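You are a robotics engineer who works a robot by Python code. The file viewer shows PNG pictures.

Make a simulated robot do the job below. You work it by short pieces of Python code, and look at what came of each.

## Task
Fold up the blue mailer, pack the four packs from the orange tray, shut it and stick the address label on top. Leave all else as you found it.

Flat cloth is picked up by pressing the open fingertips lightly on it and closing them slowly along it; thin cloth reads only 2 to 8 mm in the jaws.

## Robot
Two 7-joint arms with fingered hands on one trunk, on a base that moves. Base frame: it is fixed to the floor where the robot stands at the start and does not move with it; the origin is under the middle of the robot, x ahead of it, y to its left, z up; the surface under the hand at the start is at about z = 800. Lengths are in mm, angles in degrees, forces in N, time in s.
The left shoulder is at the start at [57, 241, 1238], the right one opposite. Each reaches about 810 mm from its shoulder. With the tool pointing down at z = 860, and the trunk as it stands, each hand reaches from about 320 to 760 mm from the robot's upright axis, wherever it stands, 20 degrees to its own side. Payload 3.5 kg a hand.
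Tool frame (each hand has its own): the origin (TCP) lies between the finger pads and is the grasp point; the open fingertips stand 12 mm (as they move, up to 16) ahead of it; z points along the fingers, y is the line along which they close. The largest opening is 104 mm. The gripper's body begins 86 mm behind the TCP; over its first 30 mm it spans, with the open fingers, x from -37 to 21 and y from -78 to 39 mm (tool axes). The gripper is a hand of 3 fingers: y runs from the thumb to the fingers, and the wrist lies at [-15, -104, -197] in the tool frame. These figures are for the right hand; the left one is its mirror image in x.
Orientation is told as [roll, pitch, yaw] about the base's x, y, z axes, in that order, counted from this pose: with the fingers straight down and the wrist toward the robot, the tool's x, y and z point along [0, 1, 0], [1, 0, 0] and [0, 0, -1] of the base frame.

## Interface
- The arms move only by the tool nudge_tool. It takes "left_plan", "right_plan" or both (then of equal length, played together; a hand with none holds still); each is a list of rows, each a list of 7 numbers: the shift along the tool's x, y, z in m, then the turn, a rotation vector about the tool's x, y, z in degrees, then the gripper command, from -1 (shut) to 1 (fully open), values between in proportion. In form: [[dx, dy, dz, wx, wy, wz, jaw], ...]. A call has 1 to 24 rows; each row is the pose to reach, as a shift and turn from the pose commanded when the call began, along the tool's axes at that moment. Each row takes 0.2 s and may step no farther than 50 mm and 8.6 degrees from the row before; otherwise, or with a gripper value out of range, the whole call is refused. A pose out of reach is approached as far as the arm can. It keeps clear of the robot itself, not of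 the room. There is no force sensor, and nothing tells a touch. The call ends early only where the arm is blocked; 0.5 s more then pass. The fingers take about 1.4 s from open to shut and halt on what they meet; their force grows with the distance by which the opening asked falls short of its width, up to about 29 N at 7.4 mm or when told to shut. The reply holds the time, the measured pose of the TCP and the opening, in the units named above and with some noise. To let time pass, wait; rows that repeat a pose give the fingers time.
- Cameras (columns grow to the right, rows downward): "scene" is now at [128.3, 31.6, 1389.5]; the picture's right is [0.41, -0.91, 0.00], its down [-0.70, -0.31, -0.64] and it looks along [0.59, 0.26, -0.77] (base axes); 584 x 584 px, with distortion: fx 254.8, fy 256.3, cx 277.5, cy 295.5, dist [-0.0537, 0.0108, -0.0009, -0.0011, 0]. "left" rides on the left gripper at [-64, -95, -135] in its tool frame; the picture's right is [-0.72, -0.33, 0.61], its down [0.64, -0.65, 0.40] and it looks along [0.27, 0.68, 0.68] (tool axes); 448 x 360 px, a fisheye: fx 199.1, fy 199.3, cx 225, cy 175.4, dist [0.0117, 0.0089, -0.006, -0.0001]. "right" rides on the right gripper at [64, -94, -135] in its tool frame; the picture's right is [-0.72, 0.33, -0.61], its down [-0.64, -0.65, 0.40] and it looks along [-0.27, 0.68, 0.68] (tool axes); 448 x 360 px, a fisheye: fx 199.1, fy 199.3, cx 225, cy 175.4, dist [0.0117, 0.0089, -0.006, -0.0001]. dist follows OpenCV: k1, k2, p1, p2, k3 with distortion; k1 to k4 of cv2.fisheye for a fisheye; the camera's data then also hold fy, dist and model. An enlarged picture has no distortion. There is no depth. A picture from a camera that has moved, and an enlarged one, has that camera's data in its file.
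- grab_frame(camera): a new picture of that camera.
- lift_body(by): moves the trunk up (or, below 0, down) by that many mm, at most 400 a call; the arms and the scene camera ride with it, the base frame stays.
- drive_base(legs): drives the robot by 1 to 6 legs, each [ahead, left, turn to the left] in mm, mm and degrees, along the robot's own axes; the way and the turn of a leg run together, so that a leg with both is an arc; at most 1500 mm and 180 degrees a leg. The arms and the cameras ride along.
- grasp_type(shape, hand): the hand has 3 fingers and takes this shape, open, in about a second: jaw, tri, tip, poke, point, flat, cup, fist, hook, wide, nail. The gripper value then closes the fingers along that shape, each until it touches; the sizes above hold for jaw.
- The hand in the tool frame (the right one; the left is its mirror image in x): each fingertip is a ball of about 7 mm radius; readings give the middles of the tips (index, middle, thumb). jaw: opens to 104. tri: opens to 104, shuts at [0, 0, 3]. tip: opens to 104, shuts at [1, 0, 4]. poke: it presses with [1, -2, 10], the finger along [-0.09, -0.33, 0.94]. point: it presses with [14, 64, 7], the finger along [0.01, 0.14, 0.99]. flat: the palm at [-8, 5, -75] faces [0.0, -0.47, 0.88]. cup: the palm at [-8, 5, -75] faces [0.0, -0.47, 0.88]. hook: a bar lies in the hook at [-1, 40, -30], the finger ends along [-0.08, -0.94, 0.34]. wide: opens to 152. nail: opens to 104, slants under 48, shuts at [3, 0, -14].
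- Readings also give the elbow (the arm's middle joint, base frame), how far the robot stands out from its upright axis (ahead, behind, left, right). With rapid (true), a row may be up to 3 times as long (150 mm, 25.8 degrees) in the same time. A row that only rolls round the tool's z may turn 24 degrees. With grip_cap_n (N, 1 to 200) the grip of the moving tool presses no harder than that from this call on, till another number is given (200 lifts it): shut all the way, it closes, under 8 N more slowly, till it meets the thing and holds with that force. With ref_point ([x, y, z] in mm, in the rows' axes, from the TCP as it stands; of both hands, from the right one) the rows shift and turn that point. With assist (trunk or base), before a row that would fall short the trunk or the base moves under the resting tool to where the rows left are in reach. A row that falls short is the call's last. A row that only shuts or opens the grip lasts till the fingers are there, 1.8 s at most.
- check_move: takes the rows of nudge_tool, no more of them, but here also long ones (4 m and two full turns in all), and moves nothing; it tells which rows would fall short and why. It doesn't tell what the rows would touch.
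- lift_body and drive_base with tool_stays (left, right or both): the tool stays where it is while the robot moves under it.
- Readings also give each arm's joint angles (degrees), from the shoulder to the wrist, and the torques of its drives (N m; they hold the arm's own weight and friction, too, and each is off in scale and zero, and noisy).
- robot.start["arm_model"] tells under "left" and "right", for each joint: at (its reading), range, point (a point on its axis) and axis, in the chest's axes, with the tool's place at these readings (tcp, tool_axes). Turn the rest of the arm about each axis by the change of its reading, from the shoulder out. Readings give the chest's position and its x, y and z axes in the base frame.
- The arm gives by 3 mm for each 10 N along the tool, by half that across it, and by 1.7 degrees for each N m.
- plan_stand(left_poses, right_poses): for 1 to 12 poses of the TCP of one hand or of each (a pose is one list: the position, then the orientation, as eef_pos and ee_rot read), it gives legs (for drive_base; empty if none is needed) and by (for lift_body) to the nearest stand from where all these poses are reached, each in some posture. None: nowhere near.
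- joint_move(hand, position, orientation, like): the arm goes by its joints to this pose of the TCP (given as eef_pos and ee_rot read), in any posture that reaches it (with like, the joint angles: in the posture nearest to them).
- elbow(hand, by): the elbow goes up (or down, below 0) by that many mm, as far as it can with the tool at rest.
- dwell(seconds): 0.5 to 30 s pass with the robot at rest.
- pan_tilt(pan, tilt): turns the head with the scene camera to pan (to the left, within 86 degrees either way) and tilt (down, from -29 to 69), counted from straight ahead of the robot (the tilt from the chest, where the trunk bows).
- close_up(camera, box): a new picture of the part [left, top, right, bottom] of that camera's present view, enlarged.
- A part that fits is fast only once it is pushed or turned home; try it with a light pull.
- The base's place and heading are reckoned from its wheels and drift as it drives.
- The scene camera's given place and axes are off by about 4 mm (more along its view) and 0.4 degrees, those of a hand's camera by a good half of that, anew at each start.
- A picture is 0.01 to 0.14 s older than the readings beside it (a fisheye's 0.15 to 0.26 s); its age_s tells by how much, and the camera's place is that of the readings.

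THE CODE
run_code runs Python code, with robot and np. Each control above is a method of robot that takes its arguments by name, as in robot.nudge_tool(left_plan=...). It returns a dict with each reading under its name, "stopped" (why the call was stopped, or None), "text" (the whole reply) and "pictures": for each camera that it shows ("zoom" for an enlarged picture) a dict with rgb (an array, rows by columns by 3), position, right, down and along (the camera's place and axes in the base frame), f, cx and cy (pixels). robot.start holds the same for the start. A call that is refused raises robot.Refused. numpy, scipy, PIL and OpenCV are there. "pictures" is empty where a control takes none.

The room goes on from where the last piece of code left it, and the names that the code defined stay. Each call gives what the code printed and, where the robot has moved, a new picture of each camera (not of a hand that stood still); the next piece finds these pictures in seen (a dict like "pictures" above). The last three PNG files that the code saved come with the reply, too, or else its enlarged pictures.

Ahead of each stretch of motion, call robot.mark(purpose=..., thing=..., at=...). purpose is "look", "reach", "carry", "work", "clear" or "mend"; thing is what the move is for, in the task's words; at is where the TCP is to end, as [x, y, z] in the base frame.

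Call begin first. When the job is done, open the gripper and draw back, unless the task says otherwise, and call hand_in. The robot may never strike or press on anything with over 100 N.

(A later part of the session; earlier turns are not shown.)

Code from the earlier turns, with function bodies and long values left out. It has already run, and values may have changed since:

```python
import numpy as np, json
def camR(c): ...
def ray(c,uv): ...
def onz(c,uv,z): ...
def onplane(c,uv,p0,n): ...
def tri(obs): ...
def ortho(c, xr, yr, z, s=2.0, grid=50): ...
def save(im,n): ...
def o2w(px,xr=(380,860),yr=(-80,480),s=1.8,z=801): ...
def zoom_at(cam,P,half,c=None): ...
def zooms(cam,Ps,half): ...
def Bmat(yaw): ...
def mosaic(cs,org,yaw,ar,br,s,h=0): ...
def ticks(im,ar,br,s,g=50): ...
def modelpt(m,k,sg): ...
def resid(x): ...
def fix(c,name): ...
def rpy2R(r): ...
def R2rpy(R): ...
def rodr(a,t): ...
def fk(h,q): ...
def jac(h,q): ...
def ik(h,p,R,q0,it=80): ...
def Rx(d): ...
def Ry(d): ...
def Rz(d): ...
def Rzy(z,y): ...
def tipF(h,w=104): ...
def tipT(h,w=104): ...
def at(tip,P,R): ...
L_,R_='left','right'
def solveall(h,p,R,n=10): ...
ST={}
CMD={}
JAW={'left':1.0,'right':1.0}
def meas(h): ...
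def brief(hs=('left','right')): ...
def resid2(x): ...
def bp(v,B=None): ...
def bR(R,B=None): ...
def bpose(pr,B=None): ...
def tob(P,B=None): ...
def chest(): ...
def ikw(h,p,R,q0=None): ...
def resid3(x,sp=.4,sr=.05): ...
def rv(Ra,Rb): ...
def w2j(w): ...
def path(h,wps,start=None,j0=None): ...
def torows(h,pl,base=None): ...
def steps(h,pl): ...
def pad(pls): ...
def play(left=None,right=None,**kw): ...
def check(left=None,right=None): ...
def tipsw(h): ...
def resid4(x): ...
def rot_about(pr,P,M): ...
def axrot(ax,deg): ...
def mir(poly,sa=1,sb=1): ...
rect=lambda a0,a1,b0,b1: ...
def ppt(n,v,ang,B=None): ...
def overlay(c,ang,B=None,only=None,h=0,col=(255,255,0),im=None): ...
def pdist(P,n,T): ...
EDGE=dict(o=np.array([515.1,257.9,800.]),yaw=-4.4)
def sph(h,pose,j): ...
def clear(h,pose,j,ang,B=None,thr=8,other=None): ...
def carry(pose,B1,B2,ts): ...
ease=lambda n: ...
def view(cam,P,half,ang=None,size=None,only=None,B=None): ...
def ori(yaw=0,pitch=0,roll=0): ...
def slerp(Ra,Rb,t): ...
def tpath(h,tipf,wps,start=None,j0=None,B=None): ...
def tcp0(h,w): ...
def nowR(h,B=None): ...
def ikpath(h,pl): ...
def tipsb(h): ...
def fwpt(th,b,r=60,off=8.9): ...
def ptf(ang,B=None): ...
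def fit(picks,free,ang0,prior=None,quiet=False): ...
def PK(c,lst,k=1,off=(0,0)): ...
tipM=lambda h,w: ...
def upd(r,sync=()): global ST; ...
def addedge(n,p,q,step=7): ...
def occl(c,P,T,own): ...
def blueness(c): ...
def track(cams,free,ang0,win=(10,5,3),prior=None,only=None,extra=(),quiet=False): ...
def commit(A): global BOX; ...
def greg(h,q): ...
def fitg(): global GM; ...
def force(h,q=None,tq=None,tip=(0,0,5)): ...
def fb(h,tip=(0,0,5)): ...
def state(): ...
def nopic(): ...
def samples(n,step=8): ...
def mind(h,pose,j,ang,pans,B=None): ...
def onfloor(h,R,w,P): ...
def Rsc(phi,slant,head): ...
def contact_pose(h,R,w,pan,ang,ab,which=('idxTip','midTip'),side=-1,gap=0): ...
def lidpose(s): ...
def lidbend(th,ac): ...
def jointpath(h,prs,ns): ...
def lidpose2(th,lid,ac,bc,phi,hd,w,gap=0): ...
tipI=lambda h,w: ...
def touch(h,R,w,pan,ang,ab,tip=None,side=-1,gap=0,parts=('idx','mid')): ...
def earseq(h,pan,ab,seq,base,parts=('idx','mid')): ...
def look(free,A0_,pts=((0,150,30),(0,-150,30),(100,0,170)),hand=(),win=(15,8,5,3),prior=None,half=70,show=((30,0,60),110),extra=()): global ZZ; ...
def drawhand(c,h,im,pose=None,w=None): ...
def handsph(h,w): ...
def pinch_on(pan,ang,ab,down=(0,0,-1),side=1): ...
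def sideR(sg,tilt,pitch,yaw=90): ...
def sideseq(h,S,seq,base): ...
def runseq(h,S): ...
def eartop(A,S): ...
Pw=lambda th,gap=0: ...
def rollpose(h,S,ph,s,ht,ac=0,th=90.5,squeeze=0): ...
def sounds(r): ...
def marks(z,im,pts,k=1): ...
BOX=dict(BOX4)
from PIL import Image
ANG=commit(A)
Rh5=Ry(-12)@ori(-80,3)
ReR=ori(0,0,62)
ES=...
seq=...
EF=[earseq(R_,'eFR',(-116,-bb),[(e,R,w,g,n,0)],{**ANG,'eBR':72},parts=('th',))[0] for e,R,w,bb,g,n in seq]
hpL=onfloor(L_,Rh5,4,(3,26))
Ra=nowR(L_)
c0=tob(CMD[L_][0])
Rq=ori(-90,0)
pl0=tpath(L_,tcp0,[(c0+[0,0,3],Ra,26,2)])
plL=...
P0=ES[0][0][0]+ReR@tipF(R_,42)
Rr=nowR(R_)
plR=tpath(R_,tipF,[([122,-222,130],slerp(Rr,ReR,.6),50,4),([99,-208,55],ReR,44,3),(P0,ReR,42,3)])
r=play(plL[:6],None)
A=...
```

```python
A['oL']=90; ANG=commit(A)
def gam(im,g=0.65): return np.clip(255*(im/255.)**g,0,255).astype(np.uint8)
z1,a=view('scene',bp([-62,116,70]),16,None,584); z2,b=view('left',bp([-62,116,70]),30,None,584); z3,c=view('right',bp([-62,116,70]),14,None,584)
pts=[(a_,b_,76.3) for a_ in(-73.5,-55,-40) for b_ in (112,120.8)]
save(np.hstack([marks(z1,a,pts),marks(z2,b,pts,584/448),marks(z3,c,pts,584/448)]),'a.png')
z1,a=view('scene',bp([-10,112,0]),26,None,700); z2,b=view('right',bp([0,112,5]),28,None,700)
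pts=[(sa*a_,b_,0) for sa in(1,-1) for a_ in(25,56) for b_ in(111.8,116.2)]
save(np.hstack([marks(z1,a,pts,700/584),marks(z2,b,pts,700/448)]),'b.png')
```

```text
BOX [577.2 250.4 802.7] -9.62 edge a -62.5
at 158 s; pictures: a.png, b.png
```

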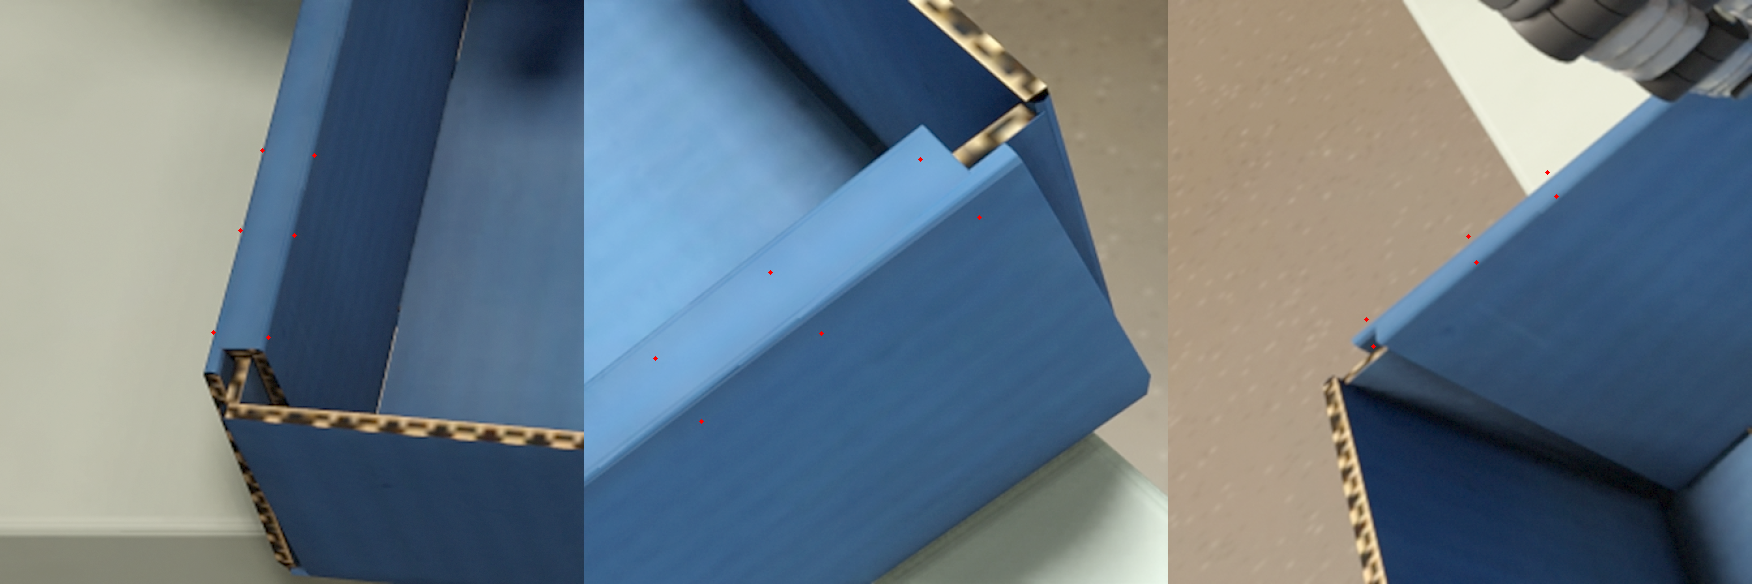

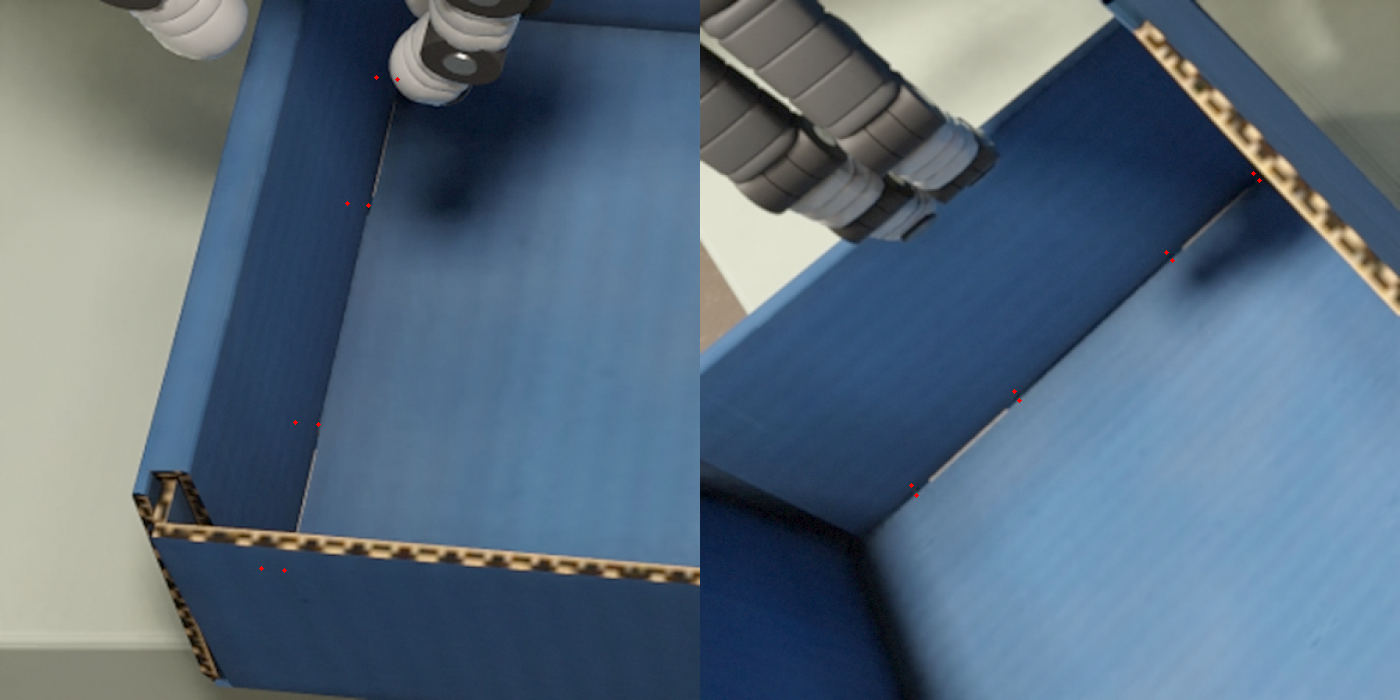

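```python
pl1=tpath(L_,tipT,[([-1,115.5,89],Rq,26,1),([-1,114.7,76],Rq,26,2),([-1,114.7,75],Rq,26,1)])
robot.mark(purpose="work",thing="top of the left side wall of the blue mailer",at=pl1[-1][0].tolist())
r=play(pl1,None); sounds(r); print(fb(L_,tipT(L_,26)),[tob(t).round(1) for t in tipsw(L_)],ST['left_fingertips'])
z1,a=view('scene',bp([-10,112,0]),26,None,700); z2,b=view('right',bp([0,112,5]),28,None,700)
save(np.hstack([marks(z1,a,pts,700/584),marks(z2,b,pts,700/448)]),'b.png')
```

```text
TEXT: ["left joints allow a turn about the tool's z of: [120.0, -210.0]"]
[  2.3  -2.3 -19.1] [array([-4.2, 74.6, 83.4]), array([13.3, 74.2, 81.6]), array([  0.5, 115.5,  85.2])] [[-6.1, 19.8, 3.3], [11.3, 20.3, 5.2], [-1.3, -21.1, 1.9]]
at 160 s; pictures: scene, left, b.png
```

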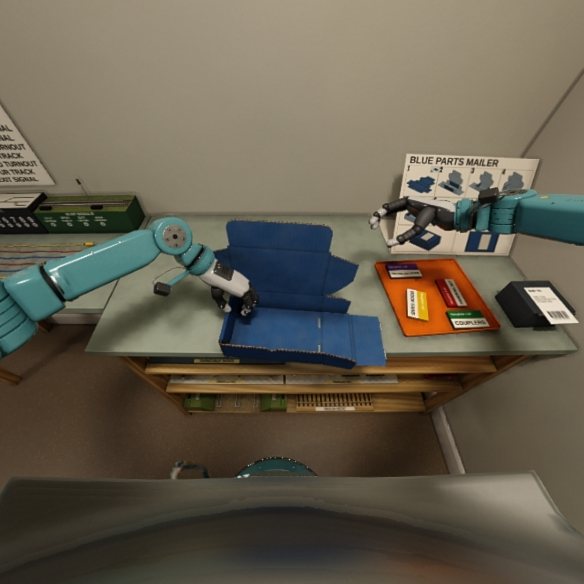

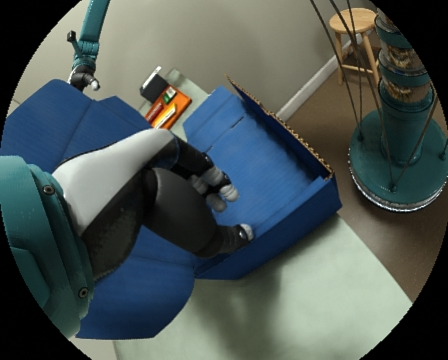

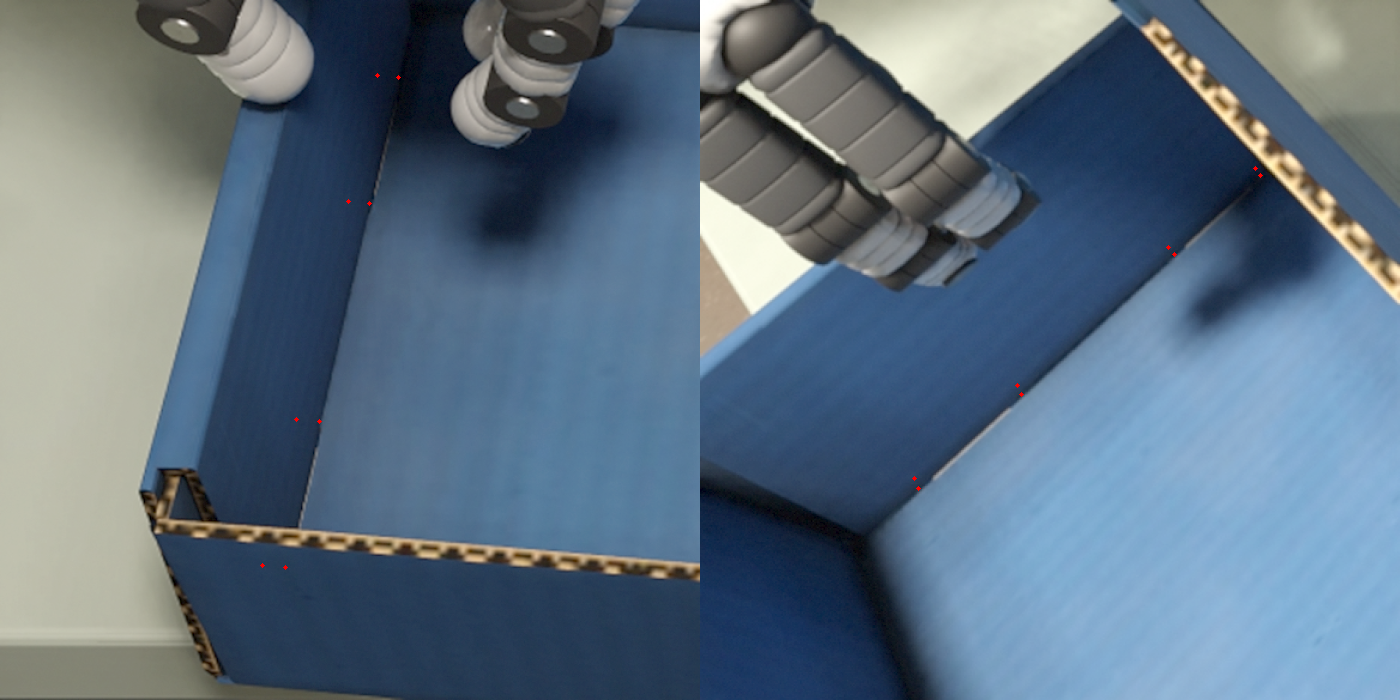

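```python
c0=tob(CMD[L_][0]); Ra=nowR(L_)
plL=tpath(L_,tcp0,[(c0+[0,-3,20],Ra,22,2),([0,50,75],slerp(Ra,Rh5,.6),8,3),(hpL[0]+[0,0,8],Rh5,4,3),(hpL[0]+[0,0,-9.5],Rh5,4,2)])
for i,(p,R,j) in enumerate(plL): print(i,clear(L_,(p,R),j,ANG,None,6),end='')
ES=earseq(R_,'eBR',(113,-168),[(0,ReR,42,9,4,0),(25,ReR,40,0,3,1),(55,ReR,38,0,2,1),(85,ReR,36,0,2,0),(112,ReR,34,0,2,0),(135,ReR,34,0,3,0)],ANG)
P0=ES[0][0][0]+ReR@tipF(R_,42); Rr=nowR(R_)
plR=tpath(R_,tipF,[([122,-222,130],slerp(Rr,ReR,.6),50,4),([100,-208,55],ReR,44,3),(P0+[1,0,0],ReR,42,3)])
robot.mark(purpose="reach",thing="back right ear of the blue mailer",at=plR[-1][0].tolist())
r=play(plL,plR); state()
A=look(['da','db','dyaw','front','back','lid','eFR','eBR'],ANG,pts=((0,100,30),(0,-170,30),(80,0,190)),hand=[('right',(30,-130,40),80)],show=((0,-80,60),105))
```

```text
0 ['sL:thTip 5']1 []2 []3 []4 []5 []6 []7 []8 ['base:idxTip -2', 'table:idxTip 0']9 ['base:thTip -8', 'table:idxTip -7']left tcp [ 7.3 32.  12. ] err [ 0.7 -4.  10.6] w 4.3 F [  4.    0.1 -18.4] tips [[3, 26, 9], [20, 26, 13], [7, 36, 10]] q [58, 30, -81, 86, 77, -36, -44]
right tcp [  67.6 -169.1   41.2] err [1.9 0.8 1.5] w 42.3 F [ 1.4  2.4 -2.3] tips [[95, -162, 44], [96, -171, 30], [39, -166, 40]] q [51, 52, -86, 83, 40, 13, 93]
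t 162.8 None
{'da': '0.1±0.4', 'db': '0.1±0.2', 'dyaw': '-0.0±0.1', 'front': '83.5±0.3', 'back': '91.6±0.3', 'lid': '-0.1±0.4', 'eFR': '-6.7±0.4', 'eBR': '-0.1±0.5'} [(37, 0.52), (97, 0.32), (78, 0.2), (21, 0.47)]
at 163 s; pictures: scene, right, left, a.png
```

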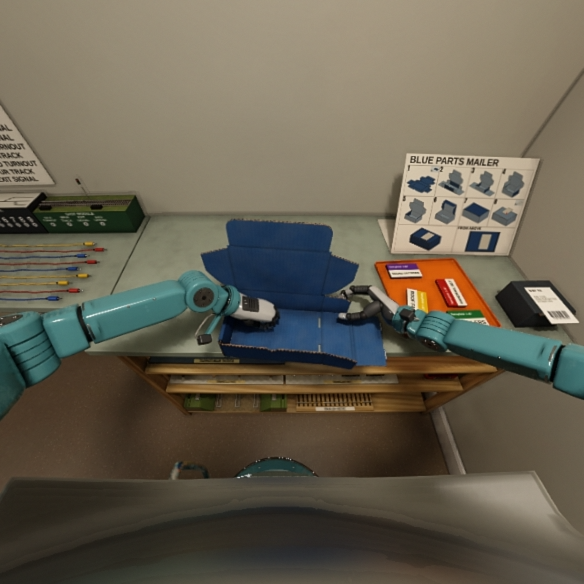

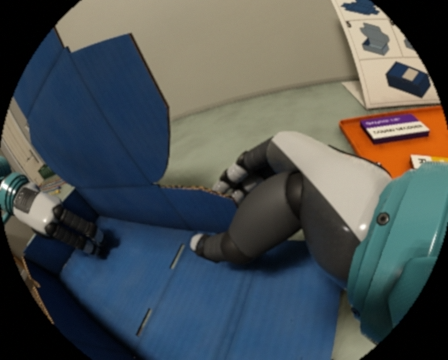

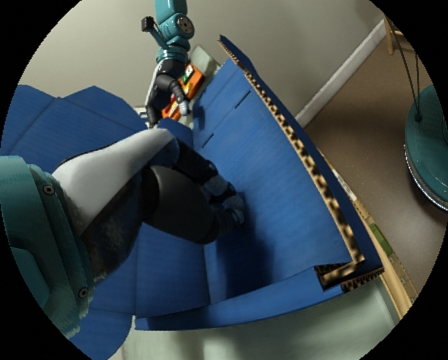

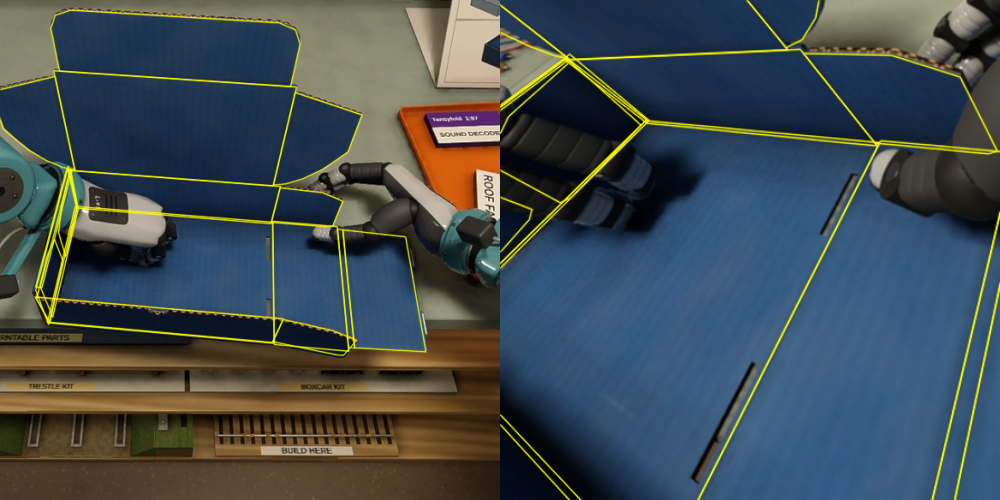

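```python
ANG=commit(A)
plR=runseq(R_,ES[1:])
p,R=CMD[L_]; plL=path(L_,[(p+[0,0,-2.5],R,None,2)])
robot.mark(purpose="work",thing="back right ear of the blue mailer",at=plR[-1][0].tolist())
r=play(plL,plR); state()
A=look(['da','db','dyaw','front','back','lid','eFR','eBR'],{**ANG,'eBR':130},pts=((0,100,30),(0,-170,30),(80,0,190)),hand=[('right',(30,-100,40),80),('left',(30,-100,40),40)],show=((20,-80,50),70))
r=robot.close_up(camera='scene',box=[390,145,550,265])
Image.fromarray(r['pictures']['zoom']['rgb']).resize((1200,900),Image.LANCZOS).save('c.png')
```

```text
BOX [577.3 250.5 802.7] -9.66 edge a -62.6
left tcp [ 7.2 31.7 11.8] err [ 0.7 -4.3 12.9] w 5.4 F [  6.1  -0.9 -24.1] tips [[3, 26, 9], [20, 26, 13], [7, 36, 11]] q [58, 30, -81, 86, 77, -36, -45]
right tcp [  8.3 -93.7  37.9] err [ 0.7 -1.6  0.1] w 33.8 F [ 3.5  5.8 -3. ] tips [[31, -88, 42], [32, -95, 26], [-17, -90, 36]] q [23, 43, -54, 97, 40, -6, 72]
t 165.7 None
{'da': '-0.4±0.4', 'db': '0.0±0.2', 'dyaw': '0.1±0.1', 'front': '83.7±0.3', 'back': '91.6±0.3', 'lid': '-0.2±0.4', 'eFR': '-6.8±0.4', 'eBR': '136.5±0.3'} [(50, 0.51), (93, 0.24), (82, 0.22), (21, 0.54), (10, 1.77)]
at 166 s; pictures: scene, right, a.png, c.png
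```

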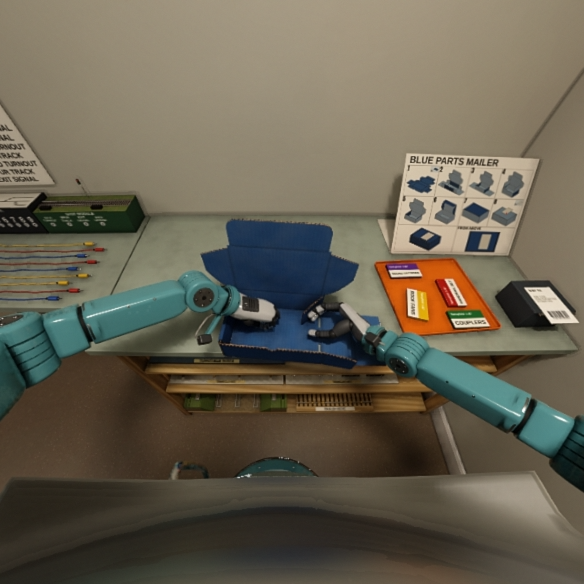

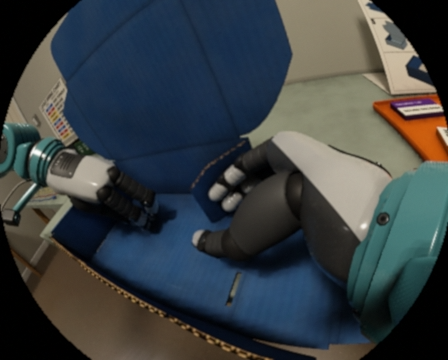

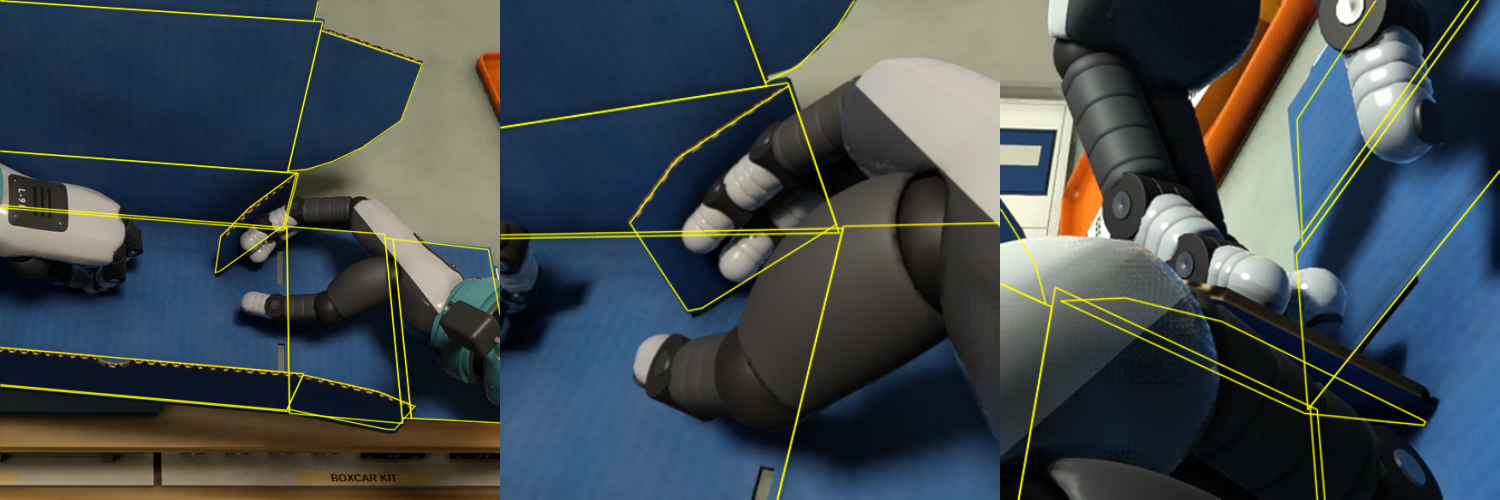

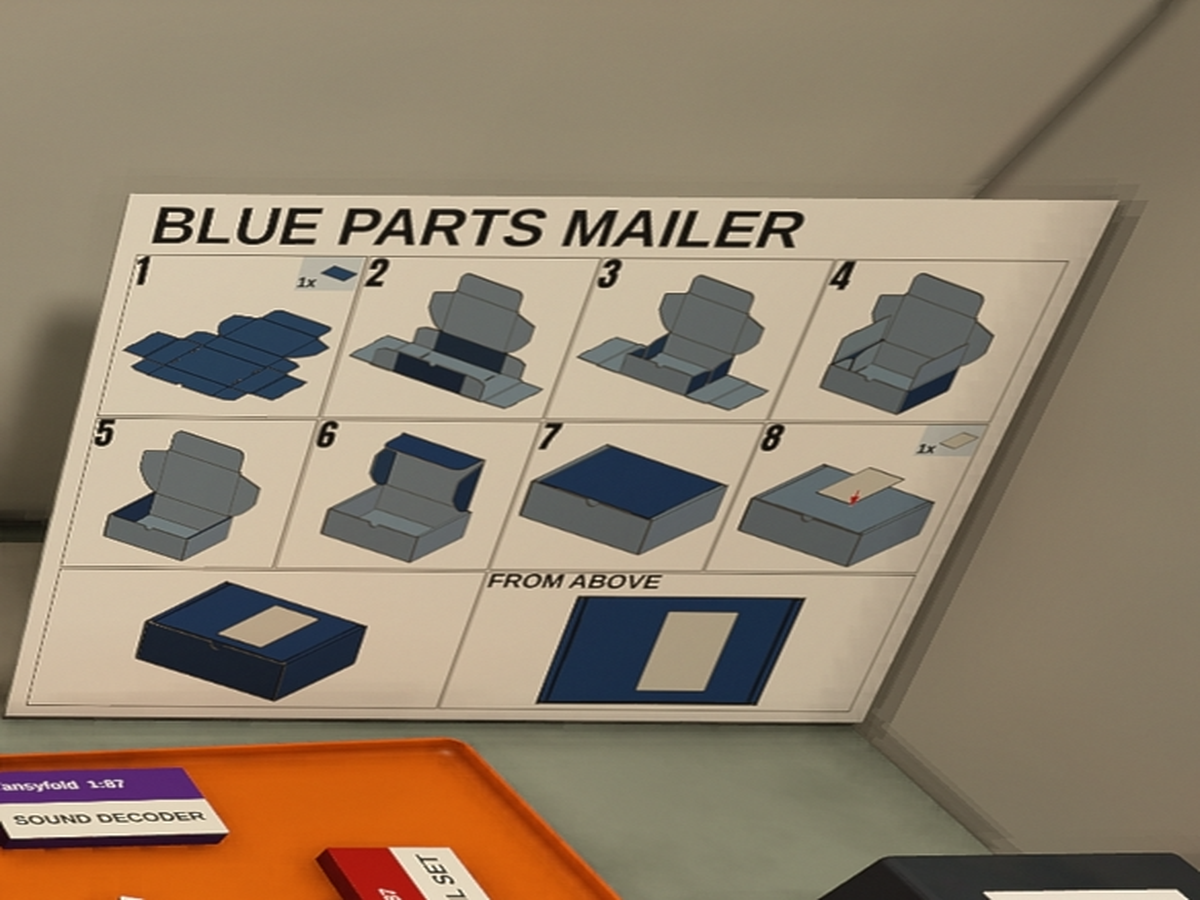

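```python
ANG=commit(A); ANG['eBR']=72
rel=earseq(R_,'eBR',(113,-170),[(110,ReR,34,0,2,0),(82,ReR,34,0,2,0)],ANG)
pl1=runseq(R_,rel)
seq=[(-6.7,ori(38,5),52,166,9,3),(22,ori(45,5),46,166,0,3),(55,ori(57,5),39,165,0,2),(85,ori(72,5),33,165,0,3),(112,ori(88,5),27,168,0,2),(134,ori(100,5),28,171,0,3)]
EF=[earseq(R_,'eFR',(-116,-bb),[(e,R,w,g,n,0)],ANG,parts=('th',))[0] for e,R,w,bb,g,n in seq]
EF[4]=earseq(R_,'eFR',(-116,-168),[(112,ori(88,5),28,0,2,0)],ANG,parts=('th',))[0]
for pr,w,n,A_ in EF: print(A_['eFR'],(pr[0]+pr[1]@tipT(R_,w)).round(),(pr[0]+pr[1]@tipF(R_,w)).round(),clear(R_,bpose(pr),w2j(w),A_,None,14,(*meas(L_),JAW[L_])))
Rf=EF[0][0][1]; P0=EF[0][0][0]+Rf@tipT(R_,52); print(np.linalg.norm(rv(ReR,Rf)))
pl2=tpath(R_,tipT,[([-24,-166,46],slerp(ReR,Rf,.15),34,2),([-62,-200,62],slerp(ReR,Rf,.5),42,4),([-104,-198,60],slerp(ReR,Rf,.82),52,3),(P0,Rf,52,3)],start=pl1[-1][:2],j0=pl1[-1][2])
for i,(p,R,j) in enumerate(pl2): print(i,clear(R_,(p,R),j,ANG,None,13),end='')
check(None,pl1+pl2); ikpath(R_,pl1+pl2); nopic()
```

```text
BOX [576.9 250.5 802.7] -9.55 edge a -62.2
-6.7 [-105. -163.   35.] [ -52. -124.   40.] ['eFR:th 9']
22 [ -70. -165.   39.] [ -26. -125.   43.] ['eFR:thTip 0']
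55 [ -47. -152.   42.] [ -16. -108.   45.] ['eFR:thTip -0']
85 [ -34. -130.   43.] [-17. -86.  46.] ['eFR:thTip 0']
112 [ -31. -107.   44.] [-27. -64.  46.] ['eFR:thTip -0']
134 [-37. -87.  43.] [-41. -44.  45.] ['eFR:thTip 0', 'hand:mid 9']
70.42674933909453
0 ['eBR:idxTip 4']1 []2 []3 []4 []5 []6 ['eFR:thTip 11']7 ['eFR:thTip 7']8 ['eFR:thTip 9']9 ['eFR:thTip 6']10 ['eFR:th 8']11 ['eFR:th 9']right steps [20.4  7.5] 16
every row is in reach
right fingertips at the last pose, as now bent (base frame): [[493.0, 139.0, 843.0], [503.0, 124.0, 842.0], [454.0, 111.0, 839.0]]
right ik worst err 0 min margin 14 end q [25, 50, -58, 128, 17, -57, 39]
at 166 s; pictures: scene, n.png
```

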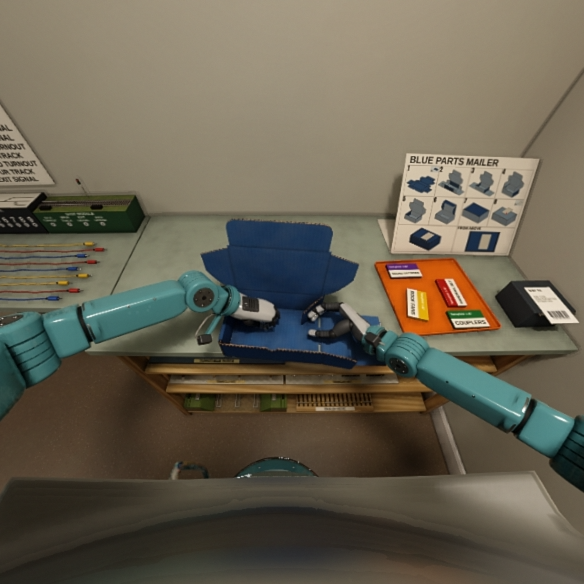

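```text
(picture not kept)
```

```python
pl2=tpath(R_,tipT,[([-24,-168,46],slerp(ReR,Rf,.15),34,2),([-62,-204,63],slerp(ReR,Rf,.5),42,4),([-108,-201,60],slerp(ReR,Rf,.82),52,3),(P0+[-2,0,0],Rf,52,3)],start=pl1[-1][:2],j0=pl1[-1][2])
robot.mark(purpose="reach",thing="front right ear of the blue mailer",at=pl2[-1][0].tolist())
r=play(None,pl1+pl2); state()
A=look(['da','db','dyaw','front','back','lid','eFR','eBR'],ANG,pts=((0,100,30),(0,-170,30),(80,0,190)),hand=[('right',(-50,-140,40),80)],show=((0,-100,50),80))
```

```text
left tcp [ 7.5 31.7 11.8] err [ 0.6 -4.3 12.9] w 4.8 F [  6.3  -1.  -24.1] tips [[3, 26, 9], [19, 26, 11], [8, 37, 10]] q [58, 30, -81, 86, 77, -36, -45]
right tcp [ -79.3 -143.5   40.2] err [ 1.8 -0.9 -0.1] w 51.3 F [ 1.5  1.3 -2.3] tips [[-56, -118, 38], [-47, -132, 39], [-106, -164, 34]] q [40, 54, -76, 128, 14, -54, 52]
t 170.2 None
{'da': '-0.1±0.4', 'db': '0.1±0.2', 'dyaw': '-0.1±0.1', 'front': '83.9±0.3', 'back': '91.4±0.3', 'lid': '-0.1±0.5', 'eFR': '-5.6±0.8', 'eBR': '68.5±0.4'} [(39, 0.53), (82, 0.29), (85, 0.22), (24, 0.2)]
at 170 s; pictures: scene, right, a.png
```

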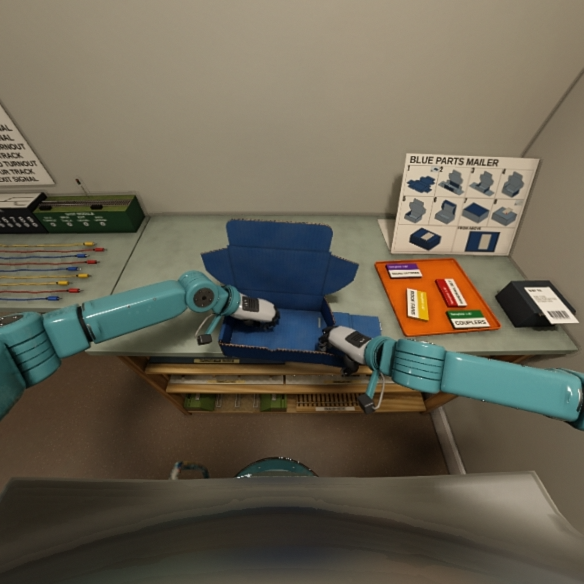

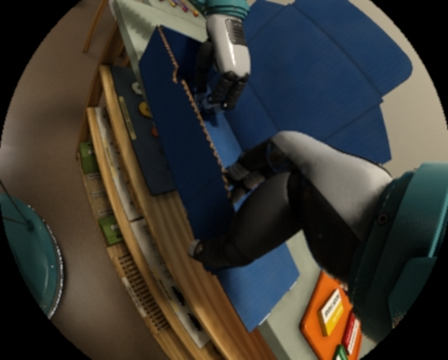

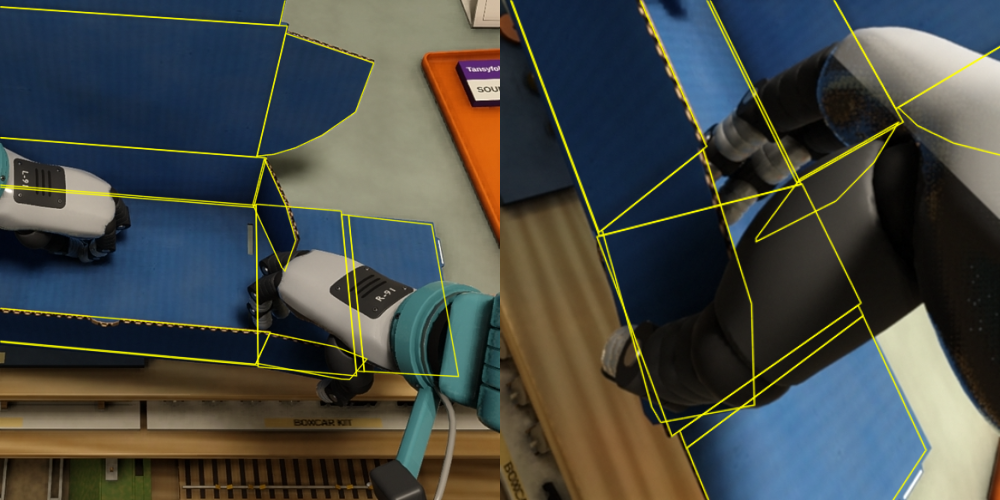

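```python
ANG=commit(A)
seq=[(22,ori(45,5),46,166,3,1),(55,ori(57,5),39,165,2,2),(85,ori(72,5),33,165,3,1),(112,ori(88,5),28,168,2,0),(134,ori(100,5),28,171,3,0)]
EF=[earseq(R_,'eFR',(-116,-bb),[(e,R,w,0,n,dw)],ANG,parts=('th',))[0] for e,R,w,bb,n,dw in seq]
for pr,w,n,A_ in EF: print(A_['eFR'],clear(R_,bpose(pr),w2j(w),A_,None,14,(*meas(L_),JAW[L_])))
plR=tpath(R_,tipT,[(pr[0]+pr[1]@tipT(R_,w),pr[1],w,n) for pr,w,n,A_ in EF])
ws=[52,48.5,45,42,38.5,35,32,28,28,28,28,28,28]; plR=[(p+R@(tipT(R_,(j+1)*52)-tipT(R_,w)),R,w2j(w)) for (p,R,j),w in zip(plR,ws)]
robot.mark(purpose="work",thing="front right ear of the blue mailer",at=plR[-1][0].tolist())
r=play(None,plR); state()
A=look(['da','db','dyaw','front','back','eFR','eBR'],{**ANG,'eFR':132},pts=((0,100,30),(0,-170,30),(80,0,190)),hand=[('right',(-50,-100,40),70)],show=((-10,-80,40),70))
```

```text
BOX [576.9 250.7 802.7] -9.64 edge a -62.1
22 ['eFR:thTip 0']
55 ['eFR:thTip -0']
85 ['eFR:thTip -0']
112 ['eFR:thTip -0']
134 ['eFR:thTip -0', 'hand:mid 8']
left tcp [ 8.5 31.7 12.1] err [ 1.6 -4.2 13.2] w 4.3 F [  4.7  -0.6 -23.6] tips [[3, 25, 9], [20, 26, 11], [8, 36, 10]] q [58, 30, -81, 86, 77, -36, -45]
right tcp [-39.5 -67.   46.9] err [ 0.5 -1.3  0.2] w 28.7 F [-0.7  1.  -0.6] tips [[-49, -47, 44], [-33, -44, 44], [-35, -93, 41]] q [70, 37, -91, 93, 101, -43, -53]
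t 173.3 None
{'da': '0.0±0.5', 'db': '-0.1±0.3', 'dyaw': '-0.1±0.1', 'front': '83.9±0.4', 'back': '91.5±0.1', 'eFR': '133.6±0.6', 'eBR': '68.2±0.5'} [(41, 0.63), (56, 0.41), (56, 0.2), (12, 0.98)]
at 174 s; pictures: scene, right, a.png
```

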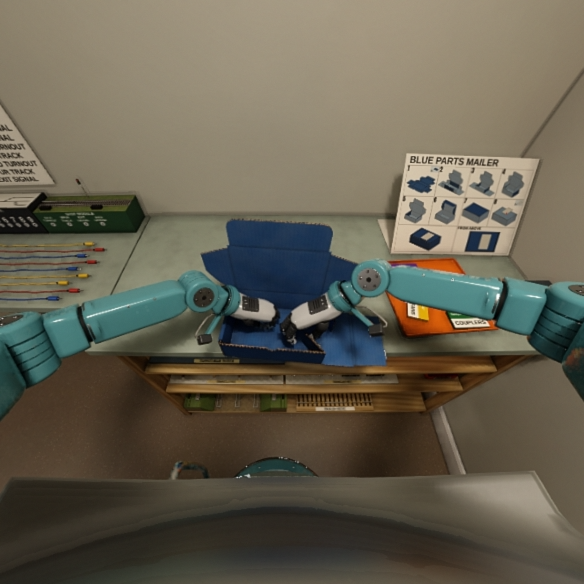

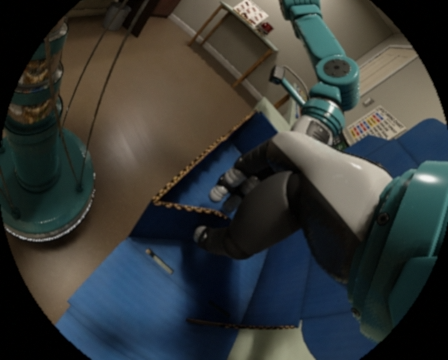

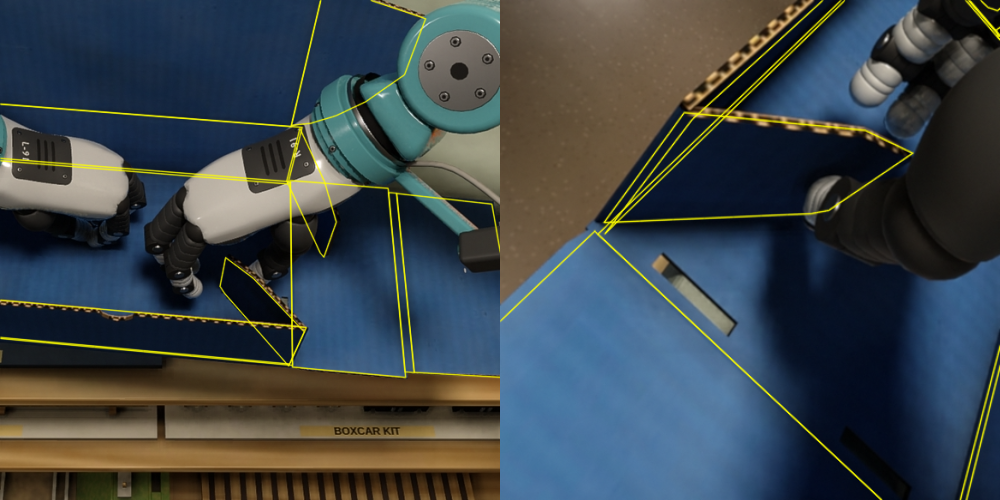

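```python
ANG=commit(A); ANG['eFR']=69
seq=[(110,ori(93,5),28,174,2),(85,ori(88,5),32,177,2),(58,ori(85,5),36,176,2)]
EF=[earseq(R_,'eFR',(-116,-bb),[(e,R,w,0,n,0)],ANG,parts=('th',))[0] for e,R,w,bb,n in seq]
pl1=tpath(R_,tipT,[(pr[0]+pr[1]@tipT(R_,w),pr[1],w,n) for pr,w,n,A_ in EF])
for i,(p,R,j) in enumerate(pl1): print(i,clear(R_,(p,R),j,{**ANG,'eFR':[125,110,98,85,70,69][i]},None,10),end='')
print()
SR=sideseq(R_,'R',[(0,0,-58,46,56,0,57,8,3),(12,6,-56,46,54,2,57,0,3),(30,18,-52,47,50,8,57,0,2),(48,29,-48,48,44,15,57,0,2),(68,33,-42,48,34,21,57,0,3),(91,35,-32,48,18,22,57,0,3),(93,65,-16,50,7,22,57,0,3),(91,98,-3,52,0,20,57,0,3)],ANG)
for pr,w,n,A_ in SR: print(A_['oR'],A_['sR']*2,(pr[0]+pr[1]@tipF(R_,w)).round(),(pr[0]+pr[1]@tipT(R_,w)).round(),clear(R_,bpose(pr),w2j(w),A_,None,10,(*meas(L_),JAW[L_])))
st=pl1[-1]; Ra=Rz(BOX['yaw']).T@st[1]; Pn=tob(st[0]+st[1]@tipF(R_,36)); (p0_,Rs0),w0=SR[0][:2]; P0=p0_+Rs0@tipF(R_,57); print(Pn,P0)
pl2=tpath(R_,tipF,[(Pn+[-2,-6,52],slerp(Ra,Rs0,.08),40,3),([-85,-205,78],slerp(Ra,Rs0,.5),52,4),([-110,P0[1],10],slerp(Ra,Rs0,.9),57,4),([-94,P0[1],P0[2]-2],Rs0,57,3),(P0,Rs0,57,3)],start=st[:2],j0=st[2])
for i,(p,R,j) in enumerate(pl2): print(i,clear(R_,(p,R),j,ANG,None,12),end='')
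check(None,pl1+pl2); ikpath(R_,pl1+pl2); nopic()
print([tob(bp(pr[0]+pr[1]@tipT(R_,w)),EDGE).round() for pr,w,n,A_ in SR[:3]],[bp(pr[0]+pr[1]@tipT(R_,w)).round() for pr,w,n,A_ in SR[:4]])
```

```text
BOX [576.9 250.6 802.7] -9.72 edge a -62.1
0 ['eFR:thTip 3']1 ['eFR:thTip 0']2 ['eFR:thTip 1']3 ['eFR:thTip -0']4 ['eFR:thTip -3']5 []
0 0.0 [ -58. -248.  -45.] [ -61. -320.  -46.] ['iR:mid 8', 'table:midTip 8']
12 6.0 [ -56. -256.   -7.] [ -57. -327.   -9.] ['iR:mid 0', 'table:midTip 6']
30 18.0 [ -52. -251.   50.] [ -47. -322.   42.] ['iR:mid 0']
48 29.0 [ -48. -204.  103.] [ -38. -274.   89.] ['iR:mid 0']
68 33.0 [ -42. -149.  125.] [ -31. -217.  103.] ['iR:idx 0']
91 35.0 [-32. -96. 125.] [ -27. -163.  101.] ['iR:idxTip 0']
93 65.0 [-16. -69. 107.] [ -15. -136.   82.] ['iR:idxTip -0']
91 98.0 [ -3. -61.  79.] [  -6. -128.   56.] ['eFR:thTip 5', 'eBR:thTip 7', 'oR:thTip 2', 'iR:idxTip 0']
[ -29.11719985 -105.57457428   45.85541611] [ -58.         -248.          -45.22859039]
0 []1 []2 []3 []4 []5 []6 []7 []8 []9 []10 []11 []12 []13 []14 []15 []16 ['iR:mid 8', 'table:midTip 8']right steps [36.8  5.9] 23
every row is in reach
right fingertips at the last pose, as now bent (base frame): [[472.0, 2.0, 751.0], [481.0, 0.0, 765.0], [466.0, -40.0, 756.0]]
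right ik worst err 0 min margin 11 end q [-17, 49, -24, 102, -35, 7, -3]
[array([ -28., -315.,  -44.]), array([ -25., -323.,   -7.]), array([ -15., -318.,   45.])] [array([463., -54., 756.]), array([466., -63., 793.]), array([476., -58., 845.]), array([493., -13., 892.])]
at 174 s; pictures: scene, n.png
```

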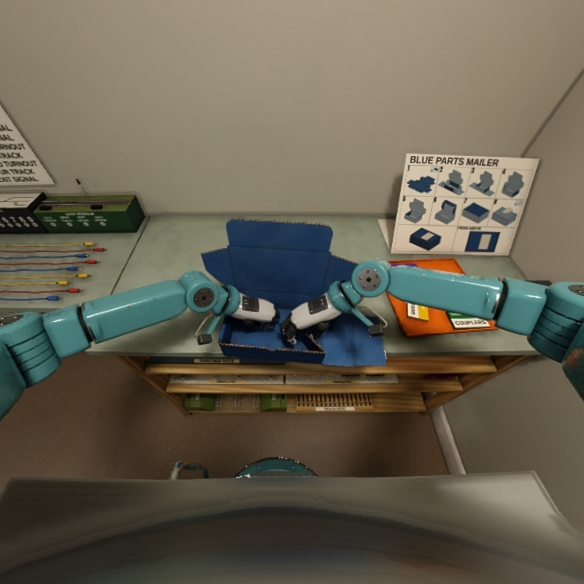

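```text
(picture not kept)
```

```python
SR=sideseq(R_,'R',[(0,0,-60,46,56,0,57,8,3),(12,6,-59,46,54,2,57,0,3),(30,18,-53,47,50,8,57,0,2),(48,29,-48,48,44,15,57,0,2),(68,33,-42,48,34,21,57,0,3),(91,35,-32,48,18,22,57,0,3),(93,65,-16,50,7,22,57,0,3),(91,98,-3,52,0,20,57,0,3)],ANG)
(p0_,Rs0),w0=SR[0][:2]; P0=p0_+Rs0@tipF(R_,57)
pl2=tpath(R_,tipF,[(Pn+[-2,-6,52],slerp(Ra,Rs0,.08),40,3),([-85,-205,78],slerp(Ra,Rs0,.5),52,4),([-110,P0[1],10],slerp(Ra,Rs0,.9),57,4),([-94,P0[1],P0[2]-2],Rs0,57,3),(P0,Rs0,57,3)],start=st[:2],j0=st[2])
robot.mark(purpose="reach",thing="right side wall of the blue mailer",at=pl2[-1][0].tolist())
r=play(None,pl1+pl2); state()
A=look(['da','db','dyaw','front','back','eFR','eBR','oR'],ANG,pts=((0,100,30),(0,-170,30),(80,0,190)),hand=[('right',(-50,-220,0),70)],show=((-20,-150,20),80))
```

```text
left tcp [ 8.  31.7 12.1] err [ 1.1 -4.3 13.2] w 3.5 F [  6.1  -0.5 -24.2] tips [[5, 26, 9], [21, 26, 12], [7, 36, 11]] q [58, 29, -81, 85, 78, -36, -45]
right tcp [ -63.7 -284.5  -44.7] err [ 0.6 -1.  -0.8] w 56.4 F [ 2.4  3.1 -2.6] tips [[-64, -250, -52], [-54, -249, -37], [-61, -321, -46]] q [6, 63, -60, 102, -104, -18, 80]
t 179.1 None
{'da': '-1.0±0.4', 'db': '-0.1±0.2', 'dyaw': '0.2±0.1', 'front': '84.7±0.3', 'back': '91.2±0.1', 'eFR': '69.0±15.0', 'eBR': '68.5±0.3', 'oR': '1.3±0.3'} [(39, 0.44), (104, 0.24), (88, 0.27), (6, 0.24)]
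at 179 s; pictures: scene, right, a.png
```

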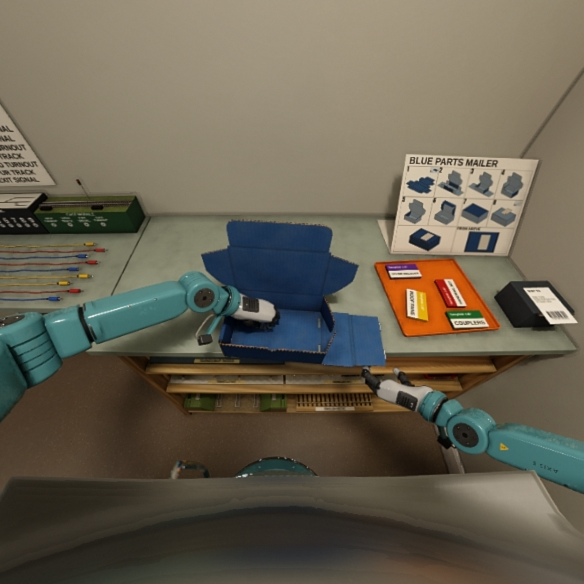

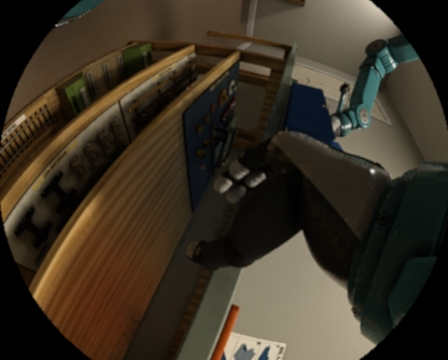

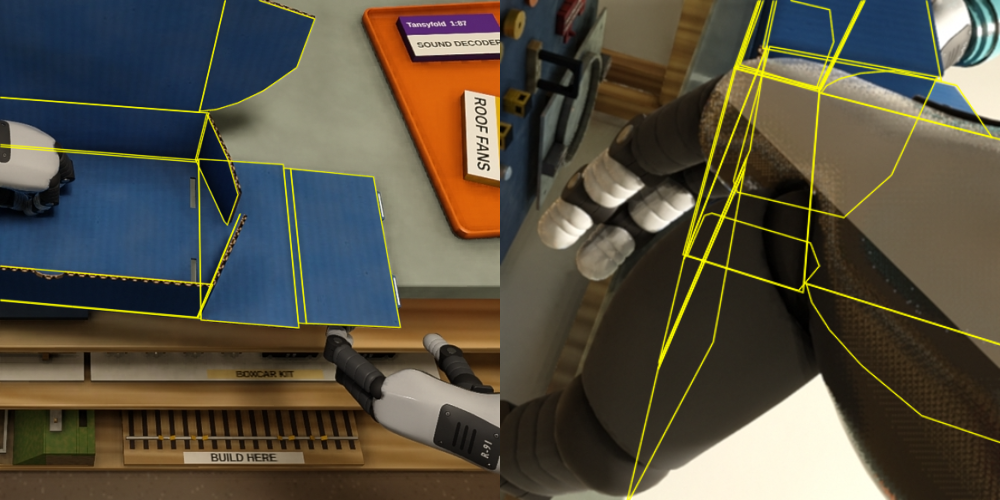

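```python
A['oR']=0; A['eFR']=68; ANG=commit(A)
plR=runseq(R_,SR[1:3])
robot.mark(purpose="work",thing="right side wall of the blue mailer",at=bp([0,-113,30]).tolist())
r=play(None,plR); state()
A=look(['da','db','dyaw','front','back','eFR','eBR','oR','sR'],{**ANG,'oR':30,'sR':6,'iR':6,'eFR':72,'eBR':72,'back':87},pts=((0,100,30),(0,-170,30),(80,0,190)),hand=[('left',(0,-150,40),50)],show=((-10,-150,30),70),win=(20,10,5,3))
```

```text
BOX [575.8 250.7 802.7] -9.55 edge a -61.1
left tcp [11.  30.9 10.9] err [ 3.  -5.2 12. ] w 4.7 F [  1.8   0.1 -22.4] tips [[6, 25, 9], [24, 24, 10], [11, 36, 10]] q [58, 29, -81, 85, 78, -36, -46]
right tcp [ -54.7 -287.4   46.2] err [-1.2 -2.3 -1.7] w 55.9 F [ 3.2  4.9 -1.7] tips [[-60, -253, 42], [-48, -252, 55], [-48, -323, 42]] q [24, 80, -71, 115, -126, -12, 118]
t 180.7 None
{'da': '2.9±0.3', 'db': '-0.4±0.2', 'dyaw': '1.1±0.1', 'front': '84.3±0.3', 'back': '85.6±0.1', 'eFR': '68.2±0.5', 'eBR': '69.8±0.3', 'oR': '17.1±0.3', 'sR': '33.6±0.6'} [(41, 0.43), (97, 0.21), (92, 0.2), (48, 0.35)]
at 181 s; pictures: scene, right, a.png
```

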